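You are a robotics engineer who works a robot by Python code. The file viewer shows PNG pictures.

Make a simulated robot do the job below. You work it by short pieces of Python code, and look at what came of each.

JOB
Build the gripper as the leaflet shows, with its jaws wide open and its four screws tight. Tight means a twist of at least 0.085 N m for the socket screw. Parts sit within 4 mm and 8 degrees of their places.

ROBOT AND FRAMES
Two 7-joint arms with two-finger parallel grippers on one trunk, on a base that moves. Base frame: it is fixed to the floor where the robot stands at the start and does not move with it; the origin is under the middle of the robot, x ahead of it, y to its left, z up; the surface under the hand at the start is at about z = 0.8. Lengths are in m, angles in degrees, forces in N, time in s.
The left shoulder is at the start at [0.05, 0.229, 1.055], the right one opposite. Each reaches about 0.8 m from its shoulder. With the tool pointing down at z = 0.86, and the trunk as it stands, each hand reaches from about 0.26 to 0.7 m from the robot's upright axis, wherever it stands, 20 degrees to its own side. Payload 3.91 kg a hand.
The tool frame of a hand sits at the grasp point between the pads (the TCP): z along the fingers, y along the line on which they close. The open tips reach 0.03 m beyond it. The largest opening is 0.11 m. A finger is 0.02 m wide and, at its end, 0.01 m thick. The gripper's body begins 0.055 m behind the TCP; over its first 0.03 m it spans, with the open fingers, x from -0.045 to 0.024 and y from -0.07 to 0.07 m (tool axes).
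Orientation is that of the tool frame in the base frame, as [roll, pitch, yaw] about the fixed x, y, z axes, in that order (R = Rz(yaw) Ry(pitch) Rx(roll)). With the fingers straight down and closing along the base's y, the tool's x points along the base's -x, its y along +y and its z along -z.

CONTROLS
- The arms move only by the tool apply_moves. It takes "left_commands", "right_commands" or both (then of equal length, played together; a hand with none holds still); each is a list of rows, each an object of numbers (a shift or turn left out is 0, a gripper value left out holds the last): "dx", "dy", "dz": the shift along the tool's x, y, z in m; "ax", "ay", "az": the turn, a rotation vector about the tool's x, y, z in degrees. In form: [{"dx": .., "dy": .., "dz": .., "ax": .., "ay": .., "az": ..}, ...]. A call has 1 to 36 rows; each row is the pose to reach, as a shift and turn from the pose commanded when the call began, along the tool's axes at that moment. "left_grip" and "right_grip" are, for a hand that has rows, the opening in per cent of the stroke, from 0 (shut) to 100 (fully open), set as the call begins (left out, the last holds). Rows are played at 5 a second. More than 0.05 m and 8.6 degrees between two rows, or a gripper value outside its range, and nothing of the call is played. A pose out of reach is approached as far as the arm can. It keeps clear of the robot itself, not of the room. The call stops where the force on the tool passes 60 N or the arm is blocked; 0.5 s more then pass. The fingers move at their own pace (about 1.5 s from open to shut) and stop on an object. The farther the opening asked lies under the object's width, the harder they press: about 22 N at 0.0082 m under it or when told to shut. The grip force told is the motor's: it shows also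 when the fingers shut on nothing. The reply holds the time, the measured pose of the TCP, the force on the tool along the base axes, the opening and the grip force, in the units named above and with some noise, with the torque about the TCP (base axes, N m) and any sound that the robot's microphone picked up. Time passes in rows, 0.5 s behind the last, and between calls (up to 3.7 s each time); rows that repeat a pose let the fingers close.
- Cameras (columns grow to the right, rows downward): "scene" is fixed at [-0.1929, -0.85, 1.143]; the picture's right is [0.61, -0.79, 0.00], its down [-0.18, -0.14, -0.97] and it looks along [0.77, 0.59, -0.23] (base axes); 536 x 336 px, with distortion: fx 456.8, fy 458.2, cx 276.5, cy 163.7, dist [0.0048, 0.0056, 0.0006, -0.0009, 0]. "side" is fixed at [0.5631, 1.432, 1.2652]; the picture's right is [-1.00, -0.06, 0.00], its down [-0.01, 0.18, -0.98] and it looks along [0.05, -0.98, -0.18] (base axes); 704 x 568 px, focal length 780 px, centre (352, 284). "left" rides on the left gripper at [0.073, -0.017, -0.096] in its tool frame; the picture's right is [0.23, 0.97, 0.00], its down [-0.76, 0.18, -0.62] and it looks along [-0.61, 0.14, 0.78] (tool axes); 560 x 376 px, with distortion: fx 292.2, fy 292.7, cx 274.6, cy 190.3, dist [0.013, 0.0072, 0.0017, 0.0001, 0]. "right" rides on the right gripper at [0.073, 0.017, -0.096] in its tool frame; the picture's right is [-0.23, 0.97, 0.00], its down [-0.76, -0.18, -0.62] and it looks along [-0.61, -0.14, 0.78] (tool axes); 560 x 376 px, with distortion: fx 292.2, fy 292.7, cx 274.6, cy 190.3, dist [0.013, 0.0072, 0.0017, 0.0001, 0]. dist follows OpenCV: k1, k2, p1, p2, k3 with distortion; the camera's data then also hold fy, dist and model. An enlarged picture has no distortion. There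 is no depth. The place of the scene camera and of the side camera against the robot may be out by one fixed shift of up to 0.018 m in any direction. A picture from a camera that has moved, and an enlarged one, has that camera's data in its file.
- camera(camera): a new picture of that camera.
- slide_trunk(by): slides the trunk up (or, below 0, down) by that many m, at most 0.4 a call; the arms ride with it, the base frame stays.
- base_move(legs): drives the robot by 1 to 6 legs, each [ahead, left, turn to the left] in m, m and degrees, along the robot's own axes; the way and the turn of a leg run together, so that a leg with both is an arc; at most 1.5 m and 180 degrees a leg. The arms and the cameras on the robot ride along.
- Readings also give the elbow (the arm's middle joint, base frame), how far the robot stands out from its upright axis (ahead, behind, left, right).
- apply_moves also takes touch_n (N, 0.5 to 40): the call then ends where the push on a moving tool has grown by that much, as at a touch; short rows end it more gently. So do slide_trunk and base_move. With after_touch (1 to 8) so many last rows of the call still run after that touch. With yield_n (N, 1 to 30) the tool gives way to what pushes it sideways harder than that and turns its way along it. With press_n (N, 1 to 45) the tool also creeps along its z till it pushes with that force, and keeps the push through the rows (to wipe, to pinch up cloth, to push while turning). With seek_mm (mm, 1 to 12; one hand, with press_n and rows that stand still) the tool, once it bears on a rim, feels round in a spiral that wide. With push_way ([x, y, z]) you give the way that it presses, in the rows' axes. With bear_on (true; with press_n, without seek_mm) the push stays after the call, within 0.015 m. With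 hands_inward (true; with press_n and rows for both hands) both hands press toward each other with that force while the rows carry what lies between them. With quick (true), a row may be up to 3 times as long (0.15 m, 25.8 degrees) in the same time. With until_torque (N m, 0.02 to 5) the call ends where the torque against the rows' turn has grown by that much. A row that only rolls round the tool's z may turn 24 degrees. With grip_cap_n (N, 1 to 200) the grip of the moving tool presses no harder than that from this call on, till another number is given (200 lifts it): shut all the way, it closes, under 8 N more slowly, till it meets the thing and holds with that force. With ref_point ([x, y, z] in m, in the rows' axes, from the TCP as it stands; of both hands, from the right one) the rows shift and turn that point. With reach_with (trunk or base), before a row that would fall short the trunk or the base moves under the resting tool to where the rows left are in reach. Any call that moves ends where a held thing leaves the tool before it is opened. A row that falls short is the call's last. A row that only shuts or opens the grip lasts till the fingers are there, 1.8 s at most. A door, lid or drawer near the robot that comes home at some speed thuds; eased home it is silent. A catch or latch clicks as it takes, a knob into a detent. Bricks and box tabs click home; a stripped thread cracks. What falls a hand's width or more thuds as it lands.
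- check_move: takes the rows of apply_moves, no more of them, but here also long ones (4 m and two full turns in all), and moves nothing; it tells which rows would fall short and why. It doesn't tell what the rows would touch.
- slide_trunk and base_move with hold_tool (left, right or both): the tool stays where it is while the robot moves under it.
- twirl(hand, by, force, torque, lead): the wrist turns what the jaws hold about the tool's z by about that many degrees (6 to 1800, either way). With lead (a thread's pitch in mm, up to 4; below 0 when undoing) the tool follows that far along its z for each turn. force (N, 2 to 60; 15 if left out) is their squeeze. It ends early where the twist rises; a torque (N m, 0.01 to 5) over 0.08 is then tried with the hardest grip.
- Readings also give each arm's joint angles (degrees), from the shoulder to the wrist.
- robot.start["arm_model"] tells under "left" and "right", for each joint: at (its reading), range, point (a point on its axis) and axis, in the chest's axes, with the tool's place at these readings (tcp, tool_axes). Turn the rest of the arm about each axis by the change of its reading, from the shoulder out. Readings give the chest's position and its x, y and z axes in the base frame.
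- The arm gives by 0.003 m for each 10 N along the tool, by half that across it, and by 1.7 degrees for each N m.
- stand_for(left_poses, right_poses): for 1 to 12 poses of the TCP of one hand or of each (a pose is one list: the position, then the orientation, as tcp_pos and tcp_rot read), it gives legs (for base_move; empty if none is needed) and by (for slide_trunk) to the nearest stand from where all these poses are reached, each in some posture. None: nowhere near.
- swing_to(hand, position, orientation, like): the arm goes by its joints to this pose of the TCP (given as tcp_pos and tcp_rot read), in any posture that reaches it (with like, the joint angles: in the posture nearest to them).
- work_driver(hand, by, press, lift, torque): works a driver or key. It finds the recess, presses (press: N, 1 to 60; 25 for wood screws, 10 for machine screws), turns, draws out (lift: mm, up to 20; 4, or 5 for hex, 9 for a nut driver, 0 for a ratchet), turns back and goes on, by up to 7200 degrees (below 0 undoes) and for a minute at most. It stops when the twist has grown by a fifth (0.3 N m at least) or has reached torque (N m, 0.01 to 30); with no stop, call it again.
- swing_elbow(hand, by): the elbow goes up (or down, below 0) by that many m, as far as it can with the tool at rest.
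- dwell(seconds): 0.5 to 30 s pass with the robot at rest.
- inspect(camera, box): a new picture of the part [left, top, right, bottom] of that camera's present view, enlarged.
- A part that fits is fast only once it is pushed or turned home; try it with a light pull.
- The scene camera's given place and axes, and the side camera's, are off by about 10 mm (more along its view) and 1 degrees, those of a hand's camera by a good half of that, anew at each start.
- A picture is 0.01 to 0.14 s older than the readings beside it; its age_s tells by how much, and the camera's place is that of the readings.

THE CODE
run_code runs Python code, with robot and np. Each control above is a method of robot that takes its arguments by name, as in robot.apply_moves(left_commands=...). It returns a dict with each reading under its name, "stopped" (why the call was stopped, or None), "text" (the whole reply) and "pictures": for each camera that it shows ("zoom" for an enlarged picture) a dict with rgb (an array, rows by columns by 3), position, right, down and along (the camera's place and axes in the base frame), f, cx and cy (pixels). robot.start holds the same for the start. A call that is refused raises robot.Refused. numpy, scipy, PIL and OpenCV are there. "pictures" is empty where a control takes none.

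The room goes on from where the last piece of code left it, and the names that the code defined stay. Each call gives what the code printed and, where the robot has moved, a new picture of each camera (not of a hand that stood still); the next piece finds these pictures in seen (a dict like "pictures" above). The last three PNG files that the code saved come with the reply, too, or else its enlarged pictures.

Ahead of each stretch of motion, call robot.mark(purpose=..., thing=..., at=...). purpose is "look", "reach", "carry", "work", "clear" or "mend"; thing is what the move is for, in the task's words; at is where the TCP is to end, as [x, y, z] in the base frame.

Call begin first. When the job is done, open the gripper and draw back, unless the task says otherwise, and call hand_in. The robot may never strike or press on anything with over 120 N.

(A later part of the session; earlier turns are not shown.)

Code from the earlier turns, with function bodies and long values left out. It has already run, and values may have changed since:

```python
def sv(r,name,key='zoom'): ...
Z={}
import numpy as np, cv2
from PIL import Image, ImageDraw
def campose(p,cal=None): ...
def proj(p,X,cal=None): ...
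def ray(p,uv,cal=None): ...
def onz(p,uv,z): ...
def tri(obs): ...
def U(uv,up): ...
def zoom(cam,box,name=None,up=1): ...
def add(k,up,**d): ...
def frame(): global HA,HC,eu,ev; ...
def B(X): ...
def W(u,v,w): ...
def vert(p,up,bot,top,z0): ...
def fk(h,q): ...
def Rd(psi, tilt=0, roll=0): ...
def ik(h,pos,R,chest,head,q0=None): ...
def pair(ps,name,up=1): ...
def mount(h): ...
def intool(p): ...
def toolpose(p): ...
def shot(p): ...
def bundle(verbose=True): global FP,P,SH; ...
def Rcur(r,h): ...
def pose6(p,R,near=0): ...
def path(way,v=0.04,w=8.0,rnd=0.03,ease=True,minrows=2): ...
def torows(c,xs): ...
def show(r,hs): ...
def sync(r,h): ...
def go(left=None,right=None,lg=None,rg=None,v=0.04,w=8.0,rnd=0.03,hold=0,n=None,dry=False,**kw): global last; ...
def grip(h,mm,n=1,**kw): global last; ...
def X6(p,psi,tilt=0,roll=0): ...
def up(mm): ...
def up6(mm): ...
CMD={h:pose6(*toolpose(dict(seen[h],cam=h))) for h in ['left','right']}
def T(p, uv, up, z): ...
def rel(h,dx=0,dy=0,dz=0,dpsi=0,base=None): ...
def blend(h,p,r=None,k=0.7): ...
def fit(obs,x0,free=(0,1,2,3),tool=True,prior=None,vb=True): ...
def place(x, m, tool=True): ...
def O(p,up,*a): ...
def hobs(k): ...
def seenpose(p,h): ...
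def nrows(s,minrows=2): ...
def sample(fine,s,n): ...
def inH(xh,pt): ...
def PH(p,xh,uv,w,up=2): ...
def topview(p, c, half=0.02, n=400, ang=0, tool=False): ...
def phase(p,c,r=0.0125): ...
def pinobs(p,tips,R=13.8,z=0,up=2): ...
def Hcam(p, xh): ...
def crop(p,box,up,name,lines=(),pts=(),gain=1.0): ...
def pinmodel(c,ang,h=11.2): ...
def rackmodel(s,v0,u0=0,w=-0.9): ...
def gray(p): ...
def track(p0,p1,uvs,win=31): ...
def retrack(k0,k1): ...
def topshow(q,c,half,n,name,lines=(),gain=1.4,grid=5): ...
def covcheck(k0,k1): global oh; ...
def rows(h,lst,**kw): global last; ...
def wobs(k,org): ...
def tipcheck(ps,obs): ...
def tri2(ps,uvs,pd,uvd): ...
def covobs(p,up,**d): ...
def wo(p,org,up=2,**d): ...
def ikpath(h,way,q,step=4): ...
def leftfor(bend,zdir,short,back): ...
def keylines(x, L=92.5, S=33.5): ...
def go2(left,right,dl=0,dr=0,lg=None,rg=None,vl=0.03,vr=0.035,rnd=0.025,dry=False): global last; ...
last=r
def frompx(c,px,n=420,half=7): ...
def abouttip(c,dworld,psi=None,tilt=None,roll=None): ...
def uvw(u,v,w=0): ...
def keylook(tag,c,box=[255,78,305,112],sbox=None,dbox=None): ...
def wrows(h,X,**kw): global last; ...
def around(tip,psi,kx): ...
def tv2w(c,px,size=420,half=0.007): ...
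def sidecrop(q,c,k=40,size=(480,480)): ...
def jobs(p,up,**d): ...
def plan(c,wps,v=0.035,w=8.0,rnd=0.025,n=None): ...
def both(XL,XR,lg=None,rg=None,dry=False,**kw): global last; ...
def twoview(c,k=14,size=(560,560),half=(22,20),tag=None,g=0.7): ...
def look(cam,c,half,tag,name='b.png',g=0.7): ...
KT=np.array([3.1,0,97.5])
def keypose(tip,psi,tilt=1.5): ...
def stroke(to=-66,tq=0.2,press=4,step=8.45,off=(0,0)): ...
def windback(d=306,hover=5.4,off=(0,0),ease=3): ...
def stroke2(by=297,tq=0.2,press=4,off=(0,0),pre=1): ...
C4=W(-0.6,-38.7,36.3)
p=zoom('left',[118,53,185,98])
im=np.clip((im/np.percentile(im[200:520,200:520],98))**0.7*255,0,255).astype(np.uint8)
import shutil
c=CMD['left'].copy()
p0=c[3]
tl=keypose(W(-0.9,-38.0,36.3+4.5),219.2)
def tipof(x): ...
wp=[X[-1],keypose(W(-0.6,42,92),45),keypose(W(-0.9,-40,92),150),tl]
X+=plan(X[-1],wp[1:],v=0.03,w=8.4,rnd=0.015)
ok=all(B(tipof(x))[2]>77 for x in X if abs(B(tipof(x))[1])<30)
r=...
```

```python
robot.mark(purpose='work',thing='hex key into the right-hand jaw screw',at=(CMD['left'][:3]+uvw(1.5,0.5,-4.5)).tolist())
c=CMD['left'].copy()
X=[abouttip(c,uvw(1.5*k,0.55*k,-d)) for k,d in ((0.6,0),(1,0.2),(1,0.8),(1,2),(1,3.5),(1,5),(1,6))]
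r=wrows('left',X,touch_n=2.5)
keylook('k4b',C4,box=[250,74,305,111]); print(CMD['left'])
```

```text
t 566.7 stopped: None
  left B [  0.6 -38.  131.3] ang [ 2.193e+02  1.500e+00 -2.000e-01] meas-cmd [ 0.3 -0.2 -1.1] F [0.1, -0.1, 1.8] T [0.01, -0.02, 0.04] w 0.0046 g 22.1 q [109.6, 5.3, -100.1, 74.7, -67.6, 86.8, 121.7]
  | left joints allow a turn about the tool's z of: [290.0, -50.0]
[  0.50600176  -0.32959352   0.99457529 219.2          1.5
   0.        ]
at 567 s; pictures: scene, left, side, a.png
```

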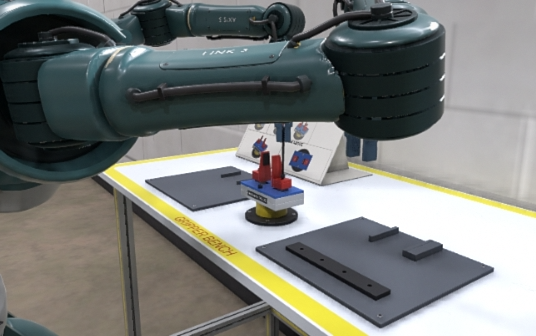

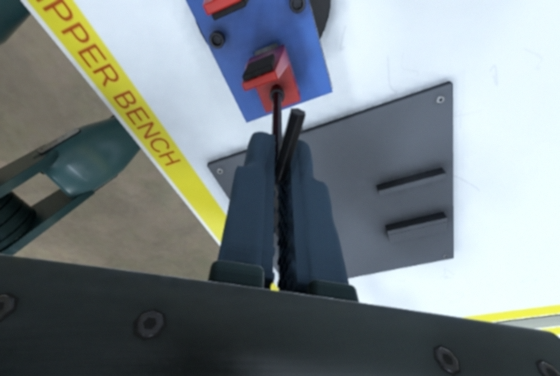

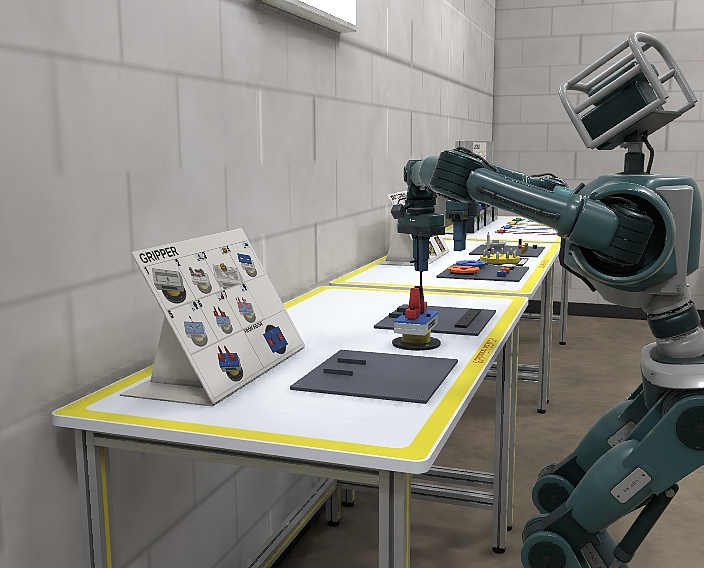

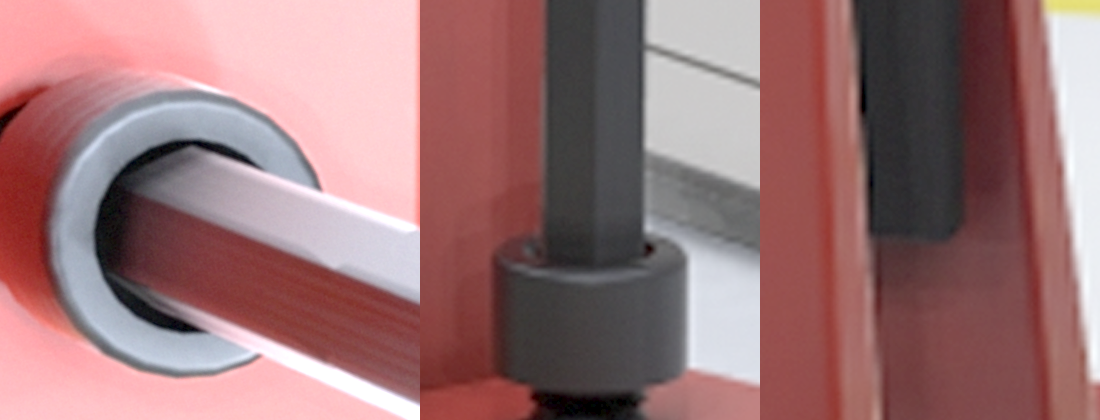

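```python
robot.mark(purpose='work',thing='drive the right-hand jaw screw in',at=CMD['left'][:3].tolist())
r=stroke(-64)
keylook('k4c',C4-up(0.8),box=[250,74,305,111]); shutil.copy('a.png','b.png')
if not r['stopped']:
    robot.mark(purpose='work',thing='wind the key back for a new stroke on the right-hand jaw screw',at=(CMD['left'][:3]+up(5)).tolist())
    r=windback(305,off=(0,-0.2))
    keylook('k4d',C4-up(0.8),box=[250,72,305,109])
```

```text
t 574.1 stopped: None
  left B [  0.5 -38.5 130.4] ang [-64.    1.6  -0.2] meas-cmd [-0.6 -0.5 -2. ] F [-1.9, -1.3, 1.6] T [-0.06, 0.14, -0.01] w 0.0046 g 21.7 q [98.0, 6.1, -83.5, 76.3, -84.2, 97.4, -157.6]
  | left joints allow a turn about the tool's z of: [10.0, -330.0]
t 578.8 stopped: None
  left B [  1.5 -38.5 134.8] ang [241.1   1.7   0. ] meas-cmd [ 0.9 -0.6 -1. ] F [0.1, 1.1, 0.6] T [0.0, 0.03, -0.01] w 0.0046 g 21.4 q [109.2, 5.4, -99.0, 74.7, -68.6, 87.2, 143.9]
  | left joints allow a turn about the tool's z of: [310.0, -30.0]
at 579 s; pictures: scene, left, side, b.png, a.png
```

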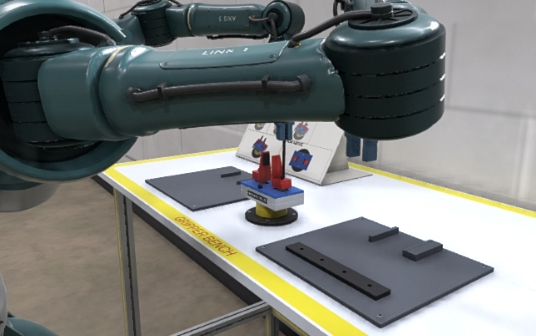

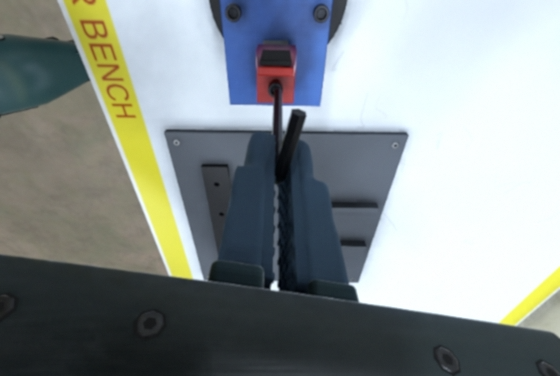

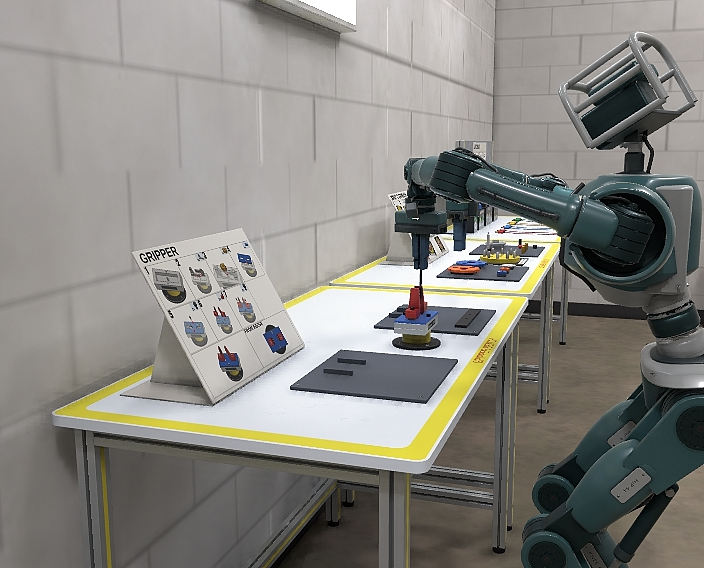

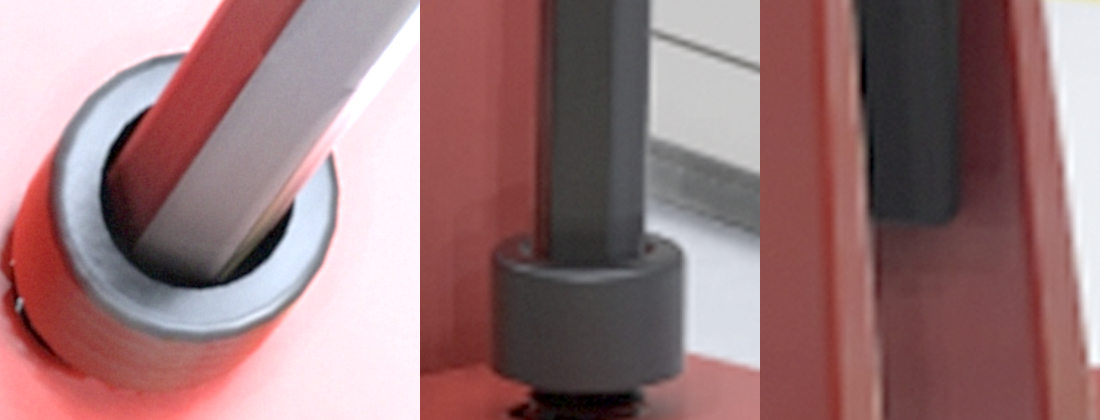

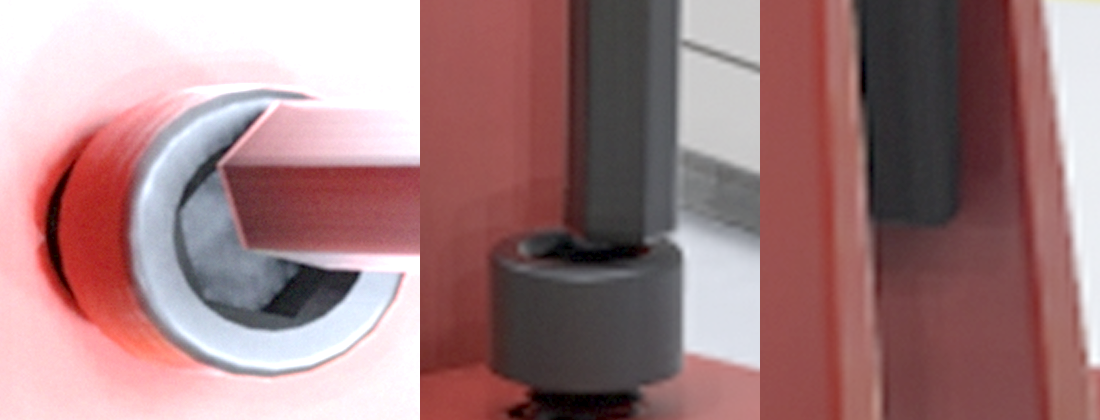

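```python
def setin(du,dv,depth=5.0):
    c=CMD['left'].copy()
    X=[abouttip(c,uvw(du*k,dv*k,-d)) for k,d in ((0.7,0),(1,0.2),(1,0.9),(1,depth*0.45),(1,depth*0.75),(1,depth))]
    return wrows('left',X,touch_n=2.5)
robot.mark(purpose='work',thing='hex key into the right-hand jaw screw',at=(CMD['left'][:3]+uvw(-1.5,0.5,-4.5)).tolist())
z0=last['left_tcp_pos'][2]
r=setin(-1.5,0.55)
print('sank',(z0-r['left_tcp_pos'][2])*1000)
keylook('k4e',C4-up(0.8),box=[250,74,305,111]); print(CMD['left'])
```

```text
t 580.5 stopped: stopped in row 6 (left hand): the force on the tool changed by as much as was asked; the commanded pose now lies on the row's line, as far along as the tool got
  left B [ -1.  -37.5 133. ] ang [241.    1.7   0. ] meas-cmd [0.1 0.1 2.2] F [-0.2, -0.3, -0.6] T [-0.03, 0.02, 0.02] w 0.0046 g 22.6 q [110.0, 5.6, -100.3, 75.4, -67.6, 86.1, 143.8]
  | left joints allow a turn about the tool's z of: [320.0, -30.0] / stopped in row 6 (left hand): the force on the tool changed by as much as was asked; the commanded pose now lies on the row's line, as far along as the tool got
sank 1.8000000000000238
[  0.5049  -0.3289   0.9952 241.       1.7      0.    ]
at 580 s; pictures: scene, side, a.png
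```

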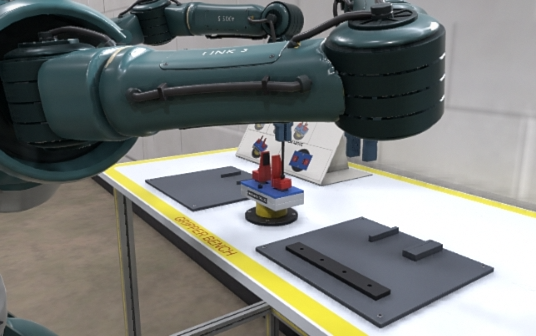

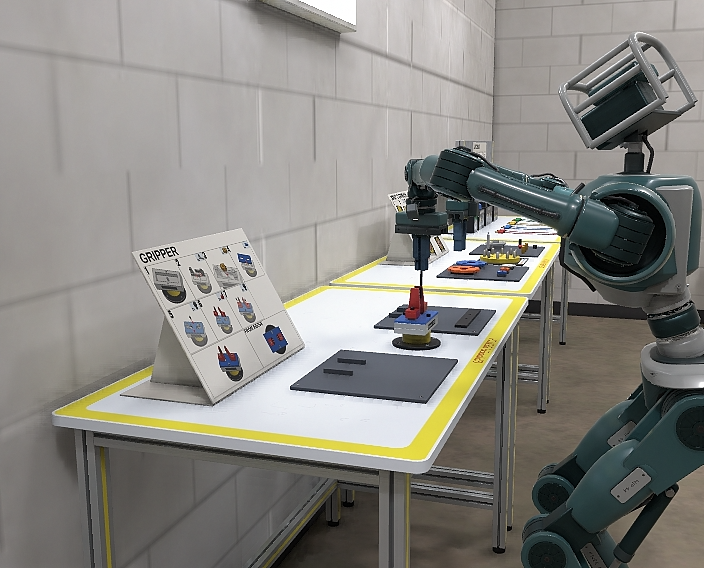

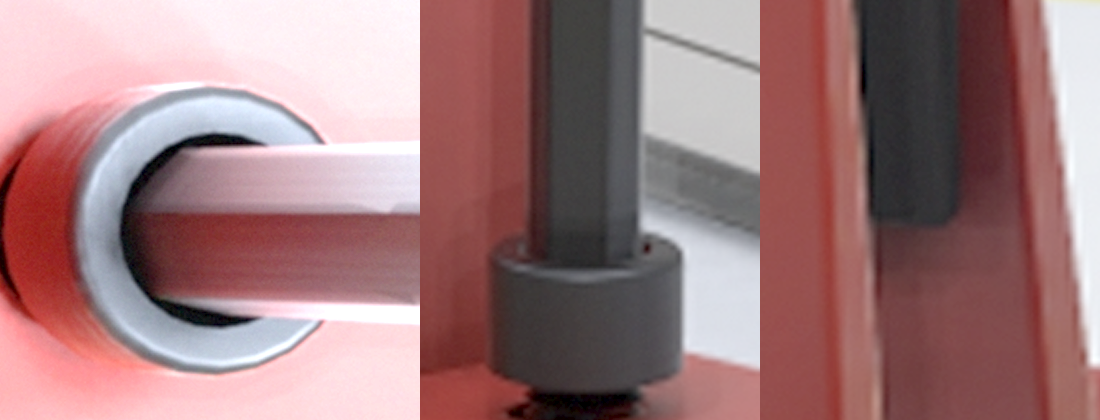

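```python
def cycle(tag,drop,to=-63,back=305,off=(0,0),soff=(0,0),tq=0.2):
    robot.mark(purpose='work',thing='drive the right-hand jaw screw in',at=CMD['left'][:3].tolist())
    r=stroke(to,tq=tq,off=soff)
    keylook(tag+'s',C4-up(drop),box=[250,74,305,111]); shutil.copy('a.png','b.png')
    if not r['stopped']:
        robot.mark(purpose='work',thing='wind the key back for a new stroke on the right-hand jaw screw',at=(CMD['left'][:3]+up(5)).tolist())
        r=windback(back,off=off)
        keylook(tag+'h',C4-up(drop),box=[250,72,305,109])
    return r
r=cycle('k4f',1.65,off=(-0.3,0))
```

```text
t 588.1 stopped: None
  left B [ -0.7 -37.1 132.5] ang [-62.7   1.7  -0. ] meas-cmd [ 0.2  0.3 -0.5] F [0.2, -0.1, 3.8] T [-0.09, 0.0, 0.02] w 0.0046 g 22.6 q [97.8, 6.2, -82.9, 76.6, -84.7, 97.9, -155.9]
  | left joints allow a turn about the tool's z of: [10.0, -330.0]
t 592.7 stopped: None
  left B [ -0.6 -37.4 136.2] ang [ 2.422e+02  1.800e+00 -1.000e-01] meas-cmd [ 0.7 -0.1 -1.7] F [0.3, -0.3, -0.1] T [-0.01, 0.01, -0.02] w 0.0046 g 22.7 q [109.0, 6.1, -98.2, 75.6, -69.1, 87.6, 145.6]
  | left joints allow a turn about the tool's z of: [320.0, -30.0]
at 593 s; pictures: scene, side, b.png, a.png
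```

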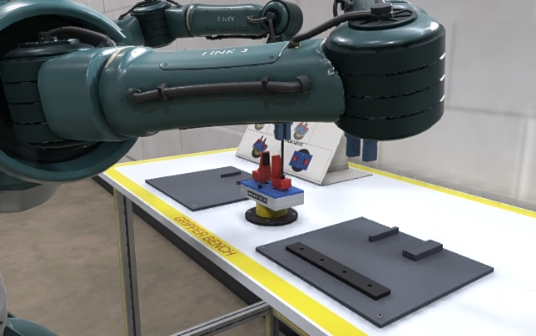

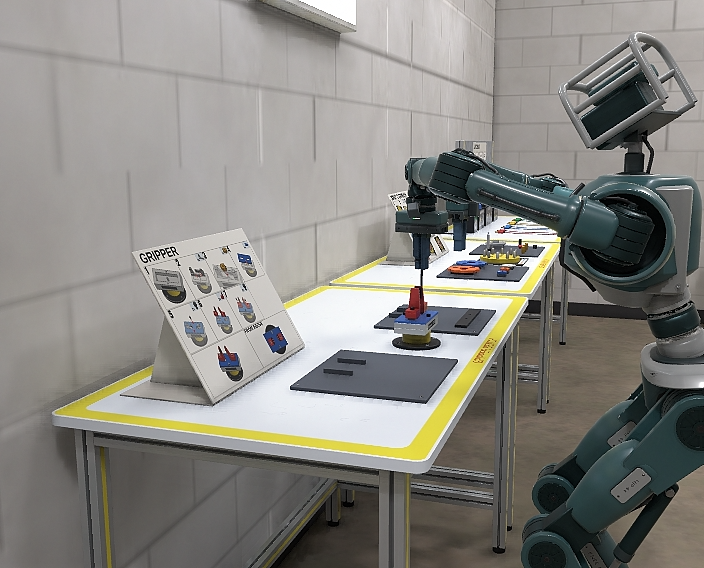

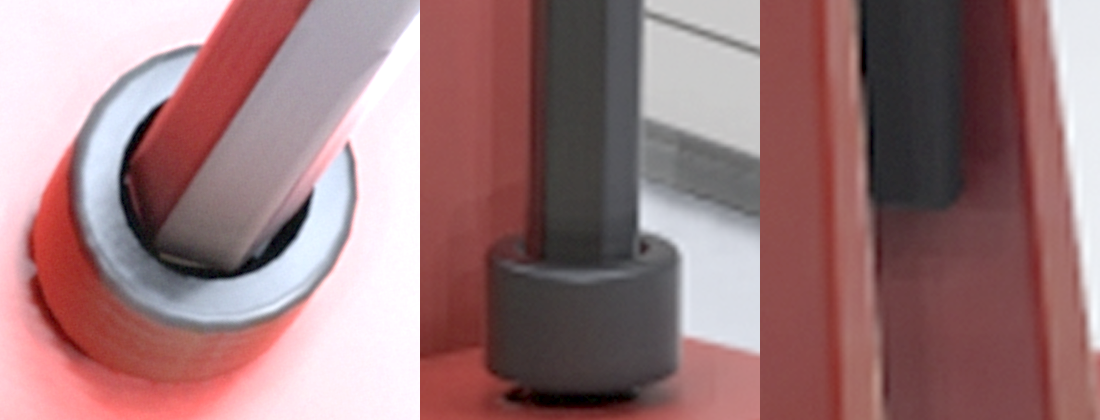

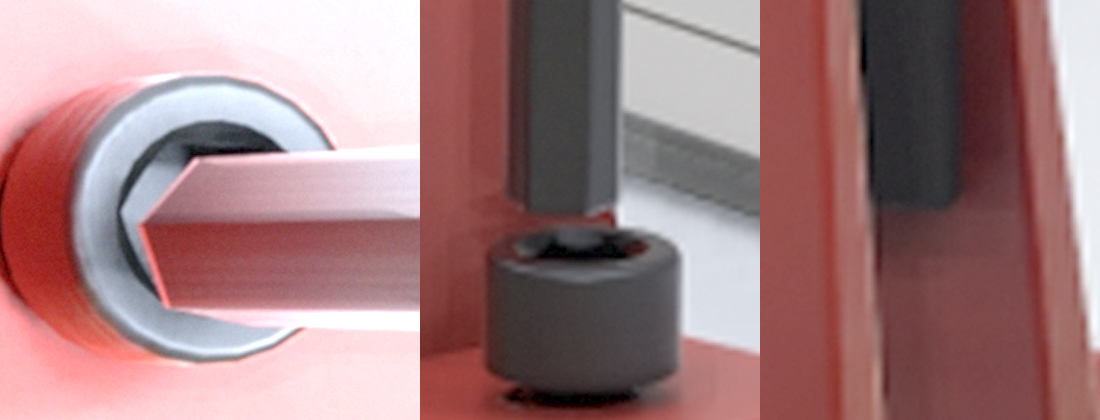

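```python
def setin(du,dv,depth=5.0,dpsi=0):
    c=CMD['left'].copy()
    X=[abouttip(c,uvw(du*k,dv*k,-d),psi=c[3]+dpsi*k) for k,d in ((0.6,0),(1,0.3),(1,depth*0.22),(1,depth*0.48),(1,depth*0.75),(1,depth))]
    z0=last['left_tcp_pos'][2]; r=wrows('left',X,touch_n=2.5); print('sank',(z0-r['left_tcp_pos'][2])*1000)
    CMD['left'][3]=c[3]+dpsi
    return r
robot.mark(purpose='work',thing='hex key into the right-hand jaw screw',at=(CMD['left'][:3]+uvw(0.7,-0.7,-6)).tolist())
r=setin(0.75,-0.7,depth=7,dpsi=9)
keylook('k4g',C4-up(1.65),box=[250,74,305,111]); print(CMD['left'])
```

```text
t 594.4 stopped: stopped in row 6 (left hand): the force on the tool changed by as much as was asked; the commanded pose now lies on the row's line, as far along as the tool got
  left B [ 1.000e-01 -3.880e+01  1.319e+02] ang [ 2.511e+02  1.800e+00 -2.000e-01] meas-cmd [ 0.4 -0.7  1. ] F [-0.6, -0.3, -0.5] T [0.0, 0.02, -0.01] w 0.0046 g 21.5 q [109.2, 5.9, -99.2, 75.6, -68.8, 86.6, 154.4]
  | left joints allow a turn about the tool's z of: [330.0, -20.0] / stopped in row 6 (left hand): the force on the tool changed by as much as was asked; the commanded pose now lies on the row's line, as far along as the tool got
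sank 4.2999999999999705
[ 5.056e-01 -3.304e-01  9.941e-01  2.510e+02  1.800e+00 -2.000e-01]
at 594 s; pictures: scene, left, side, a.png
```

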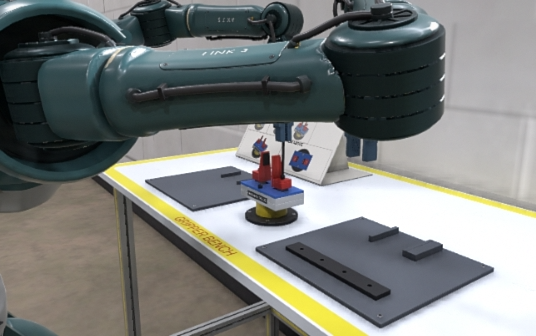

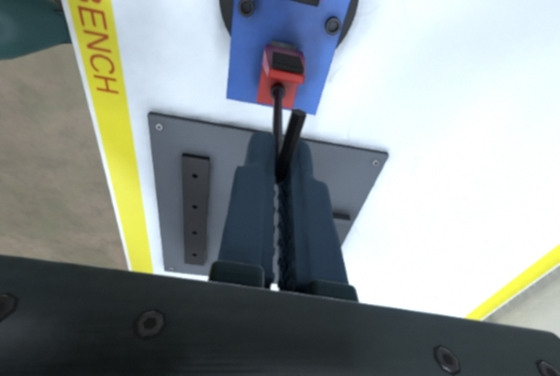

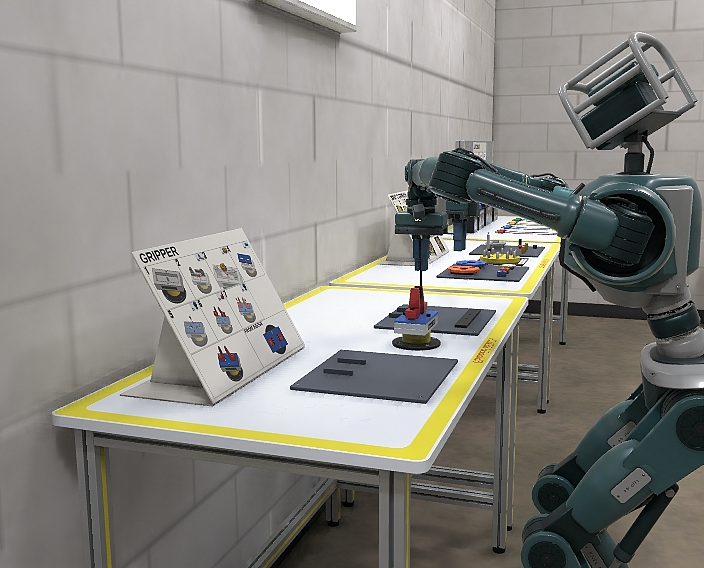

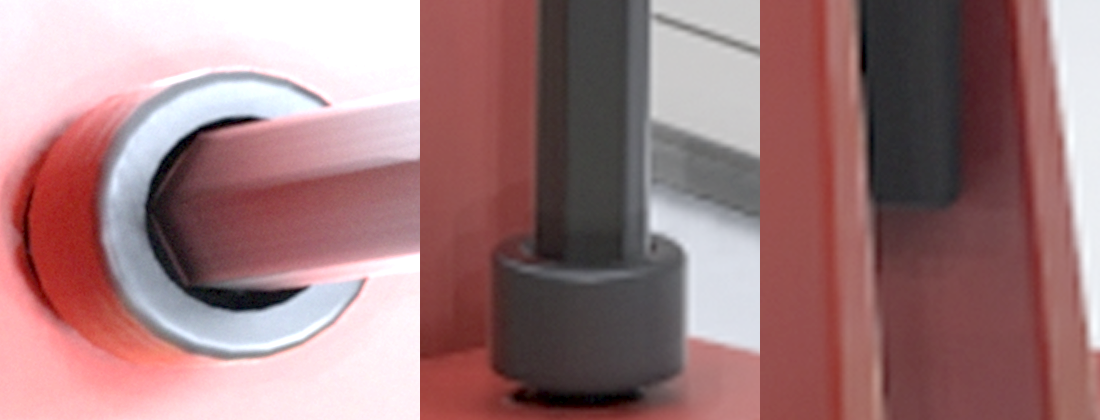

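```python
c=CMD['left'].copy(); z0=last['left_tcp_pos'][2]
X=[abouttip(c,uvw(-0.15,0.15,0),psi=c[3]+d) for d in (1.5,3,3,2)]
r=wrows('left',X,press_n=4); print('sank',(z0-r['left_tcp_pos'][2])*1000)
keylook('k4h',C4-up(1.65),box=[250,74,305,111]); print(CMD['left'])
```

```text
t 595.7 stopped: None
  left B [ -0.7 -36.9 129.4] ang [ 2.532e+02  1.900e+00 -1.000e-01] meas-cmd [-0.2  1.8 -2.5] F [-0.6, 1.0, 2.2] T [0.03, 0.06, 0.01] w 0.0046 g 22.0 q [109.1, 5.9, -99.5, 75.8, -68.9, 86.1, 156.5]
  | left joints allow a turn about the tool's z of: [330.0, -40.0]
sank 2.4999999999999467
[ 5.05502085e-01 -3.30203519e-01  9.91600000e-01  2.53000000e+02
  1.80000000e+00 -2.00000000e-01]
at 596 s; pictures: scene, side, a.png
```

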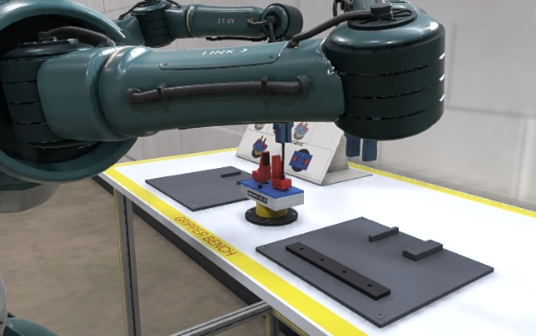

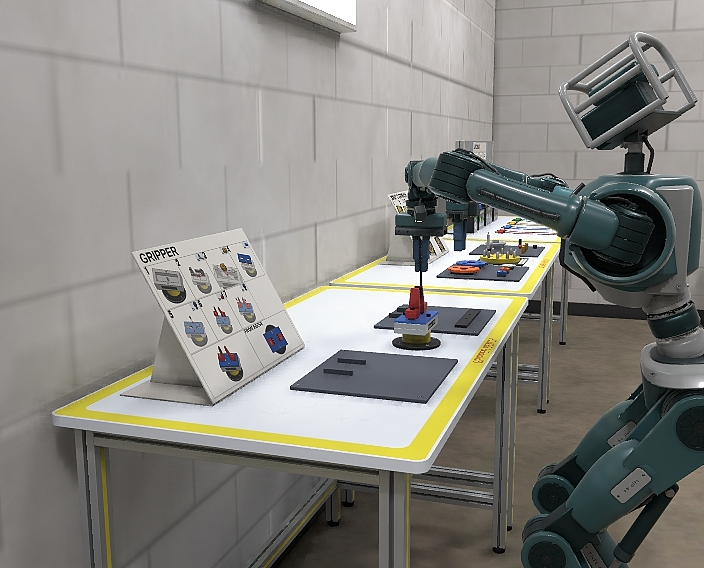

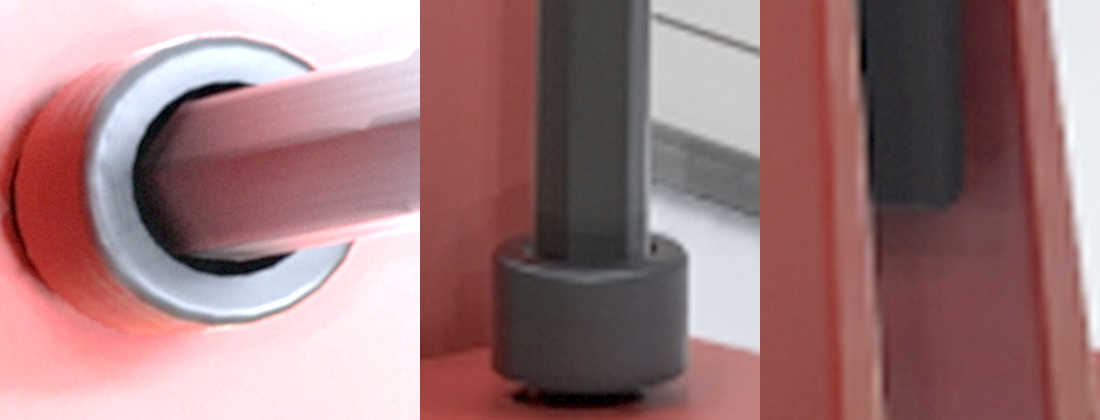

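```python
r=cycle('k4i',2.45,to=-51,back=306,off=(-0.2,0),soff=(-0.1,0.2))
```

```text
t 603.4 stopped: None
  left B [ -0.6 -39.2 130.2] ang [-51.1   1.4  -0.1] meas-cmd [-0.6 -0.9  0.8] F [0.1, 0.9, 2.7] T [0.13, 0.05, 0.03] w 0.0046 g 21.8 q [97.8, 5.9, -83.4, 76.5, -85.0, 97.8, -144.3]
  | left joints allow a turn about the tool's z of: [20.0, -320.0]
t 608.2 stopped: None
  left B [  2.  -39.4 132.5] ang [ 2.554e+02  1.600e+00 -2.000e-01] meas-cmd [ 1.9 -1.6 -3.1] F [0.2, 1.0, 0.5] T [0.01, -0.05, -0.03] w 0.0046 g 22.2 q [108.5, 5.6, -98.1, 75.1, -69.9, 87.5, 158.8]
  | left joints allow a turn about the tool's z of: [330.0, -40.0]
at 608 s; pictures: scene, side, b.png, a.png
```

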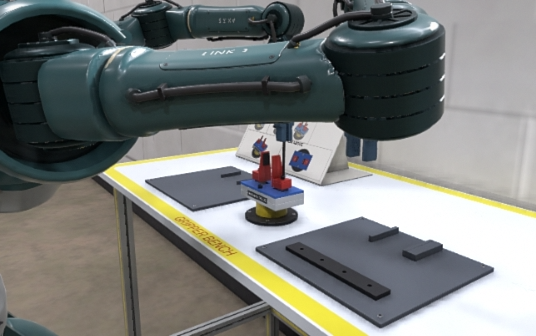

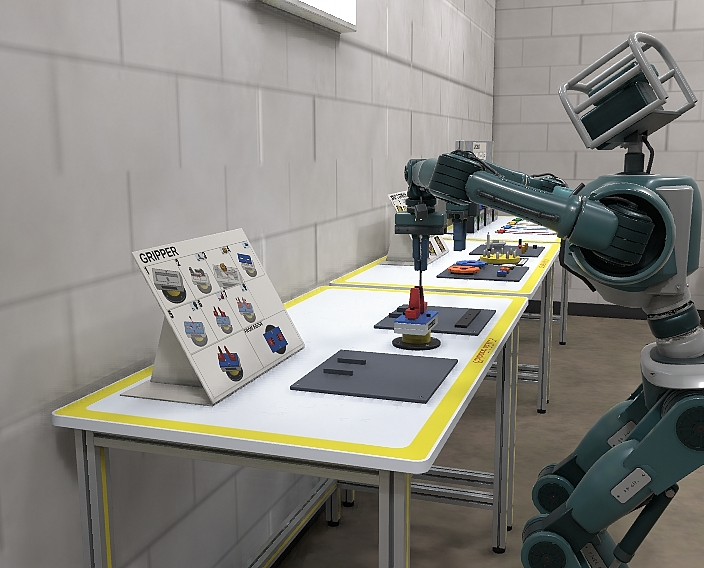

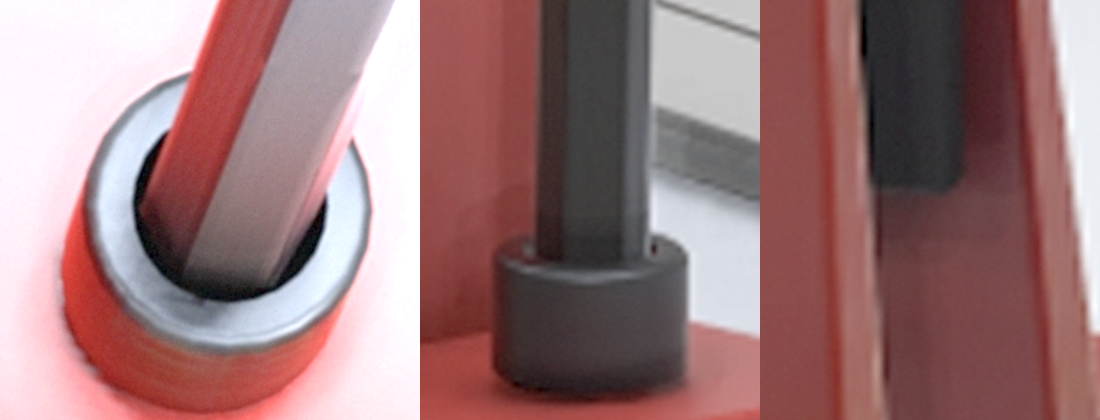

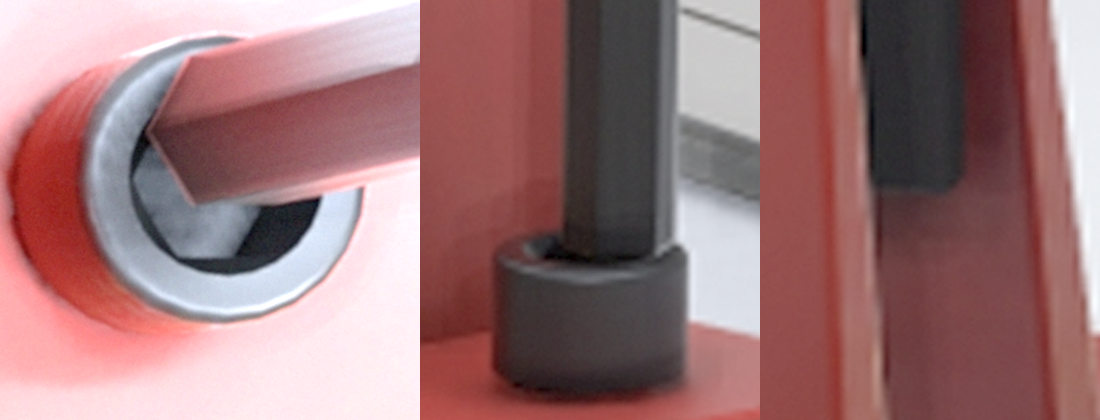

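```python
def slidein(du,dv,dpsi=0,press=3):
    c=CMD['left'].copy(); z0=last['left_tcp_pos'][2]
    X=[abouttip(c,uvw(du*k,dv*k,0),psi=c[3]+dpsi*k) for k in (0.35,0.65,0.85,1.0,1.0,1.0)]
    r=wrows('left',X,press_n=press); print('sank',(z0-r['left_tcp_pos'][2])*1000); return r
robot.mark(purpose='work',thing='hex key into the right-hand jaw screw',at=(CMD['left'][:3]+uvw(-1.7,0.1,-5)).tolist())
r=slidein(-1.7,0.12)
keylook('k4j',C4-up(2.45),box=[250,74,305,111]); print(CMD['left'])
```

```text
t 609.8 stopped: None
  left B [ -0.2 -39.9 128.3] ang [ 2.551e+02  1.500e+00 -1.000e-01] meas-cmd [ 1.3 -2.1 -7.3] F [-0.8, 0.2, 2.1] T [0.03, -0.01, 0.01] w 0.0046 g 22.2 q [108.2, 5.7, -98.3, 75.8, -70.2, 87.1, 159.1]
  | left joints allow a turn about the tool's z of: [330.0, -40.0]
sank 4.1999999999999815
[ 5.03672545e-01 -3.29332929e-01  9.90500000e-01  2.55000000e+02
  1.80000000e+00 -2.00000000e-01]
at 610 s; pictures: scene, left, side, a.png
```

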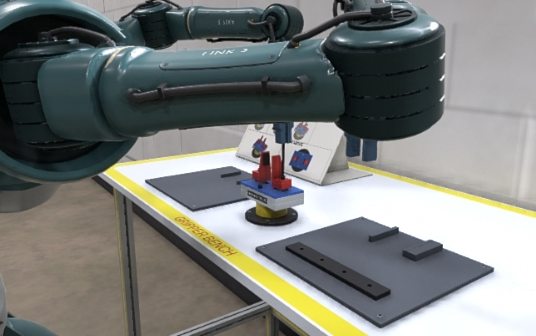

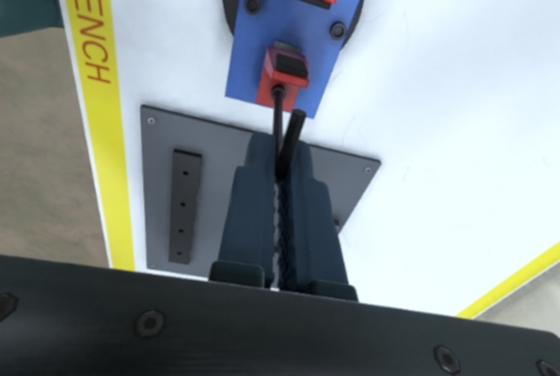

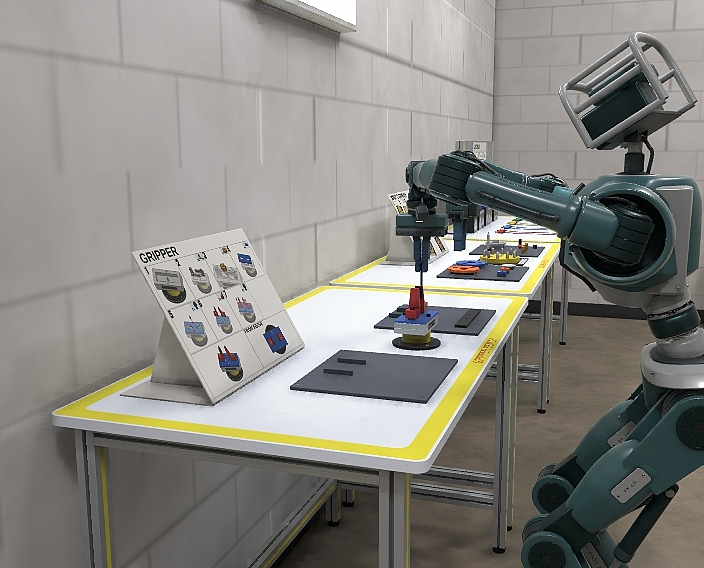

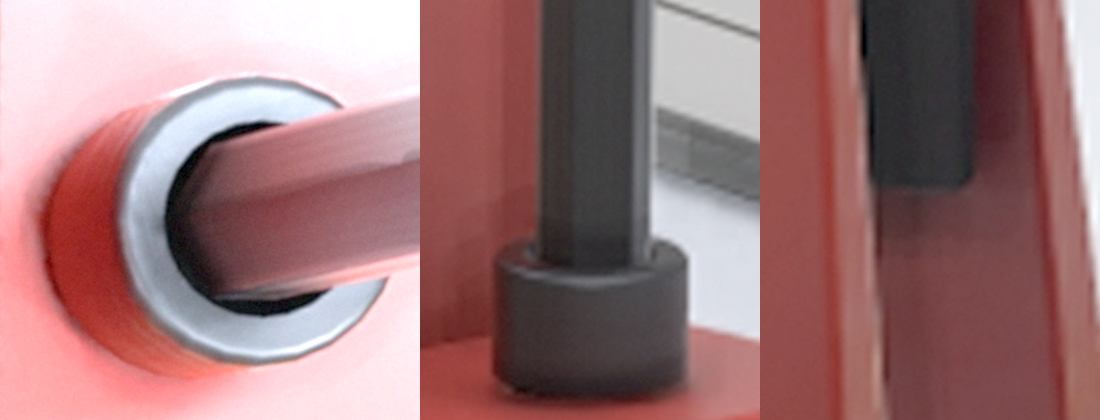

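```python
r=cycle('k4k',3.3,to=-49,back=306,off=(-0.4,0),soff=(0.2,0))
```

```text
t 617.5 stopped: None
  left B [ -1.8 -39.2 127.7] ang [-49.    1.9   0.1] meas-cmd [-0.2 -1.2 -0.6] F [0.4, -0.4, 1.2] T [-0.07, -0.1, 0.02] w 0.0046 g 22.2 q [97.5, 6.0, -83.2, 77.2, -85.5, 97.7, -141.8]
  | left joints allow a turn about the tool's z of: [30.0, -340.0]
t 622.5 stopped: None
  left B [ -1.7 -39.  131. ] ang [257.3   1.5  -0.3] meas-cmd [ 0.3 -0.8 -2.1] F [-1.1, 0.4, 0.6] T [0.01, 0.0, 0.04] w 0.0046 g 21.9 q [107.6, 5.9, -97.0, 75.6, -71.0, 88.1, 161.2]
  | left joints allow a turn about the tool's z of: [330.0, -10.0]
at 622 s; pictures: scene, side, b.png, a.png
```

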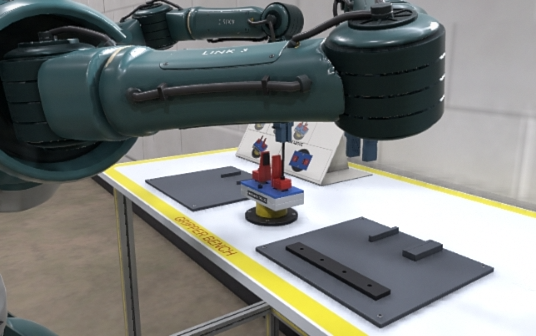

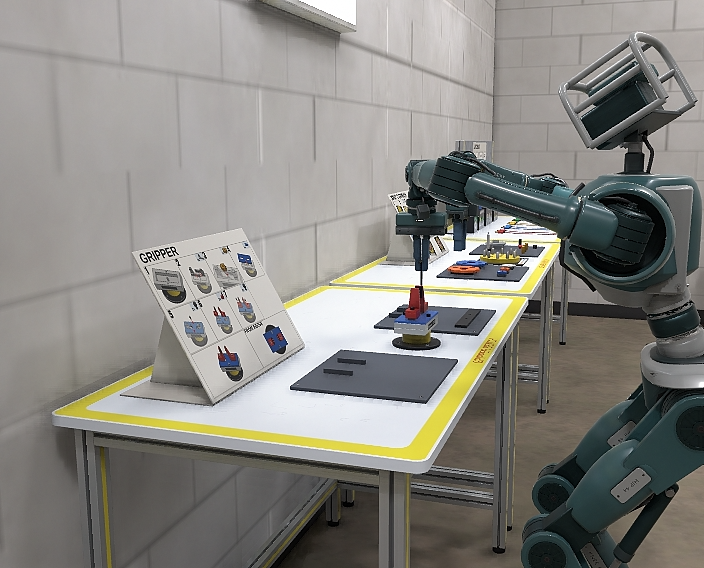

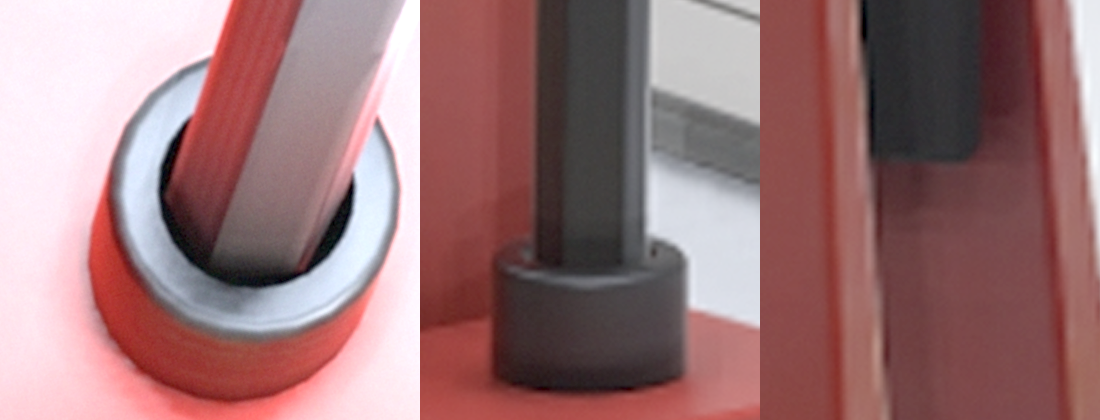

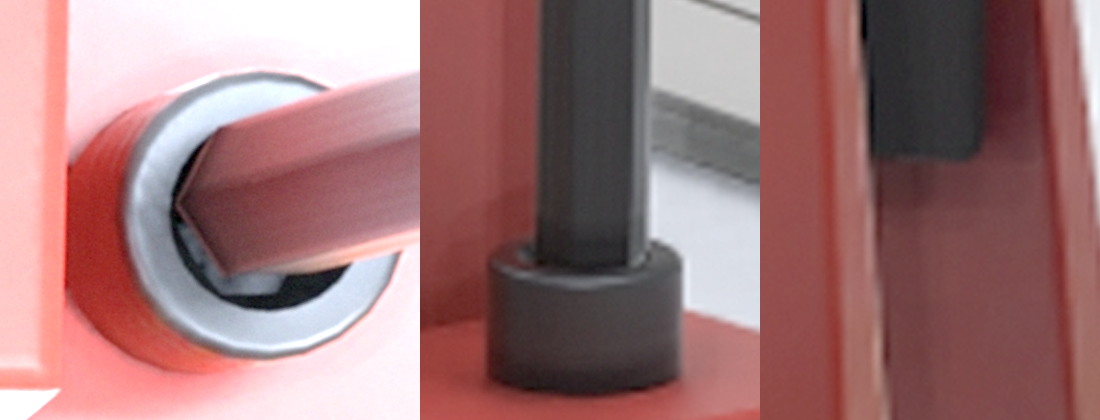

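```python
robot.mark(purpose='work',thing='drive the right-hand jaw screw in',at=(CMD['left'][:3]-up(4)).tolist())
r=stroke2(280,pre=3,off=(-0.5,-0.05),tq=0.2)
keylook('k4l',C4-up(4.0),box=[250,74,305,111]); print(CMD['left'])
```

```text
t 630.1 stopped: None
  left B [ -2.  -39.4 127.4] ang [-22.9   2.2  -0.1] meas-cmd [ 0.6 -1.6 -5.7] F [-0.4, 0.5, 3.9] T [-0.02, -0.01, 0.03] w 0.0046 g 21.9 q [97.9, 6.0, -83.9, 77.7, -85.7, 97.5, -115.2]
  | left joints allow a turn about the tool's z of: [50.0, -290.0]
[  0.50283255  -0.32876577   0.9896     -23.           1.8
  -0.2       ]
at 630 s; pictures: scene, left, side, a.png
```

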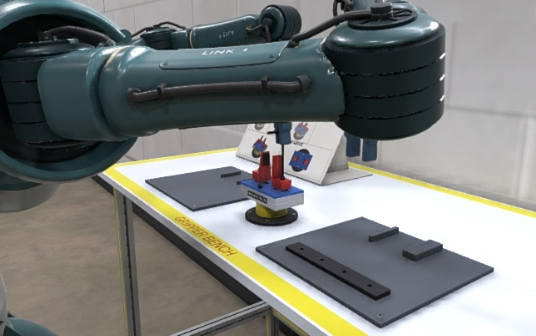

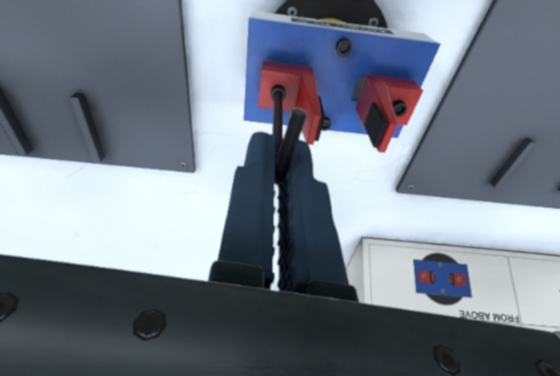

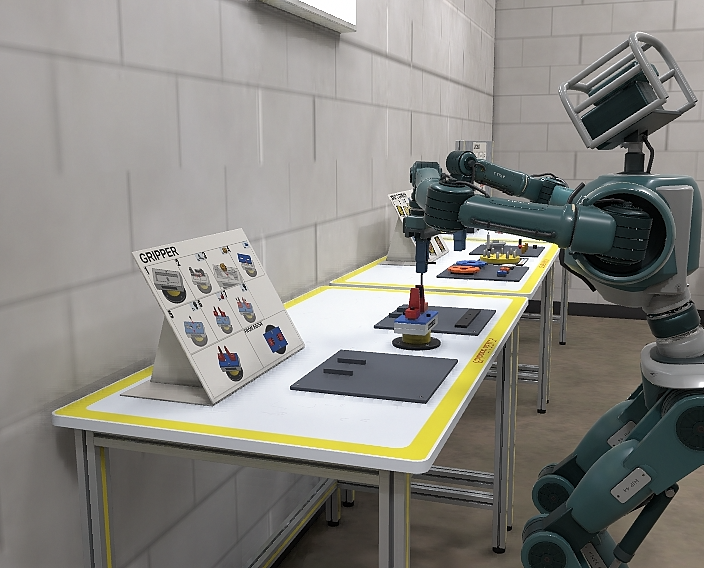

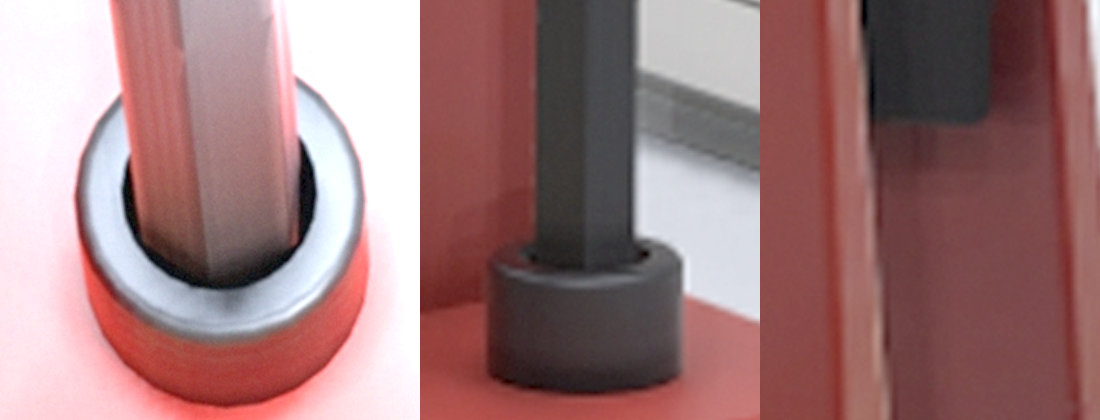

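```python
robot.mark(purpose='work',thing='wind the key back for a new stroke on the right-hand jaw screw',at=(CMD['left'][:3]+up(5)).tolist())
r=windback(186,off=(0.0,0.1),hover=5.4)
keylook('k4m',C4-up(4.0),box=[250,72,305,109])
```

```text
t 633.7 stopped: None
  left B [ -2.2 -40.  131.2] ang [163.1   1.9  -0.6] meas-cmd [ 0.4 -1.6 -1.6] F [0.6, 0.3, 0.9] T [0.07, -0.05, -0.01] w 0.0046 g 21.6 q [102.1, 4.1, -89.6, 72.7, -77.3, 96.1, 67.7]
  | left joints allow a turn about the tool's z of: [240.0, -130.0]
at 634 s; pictures: scene, left, side, a.png
```

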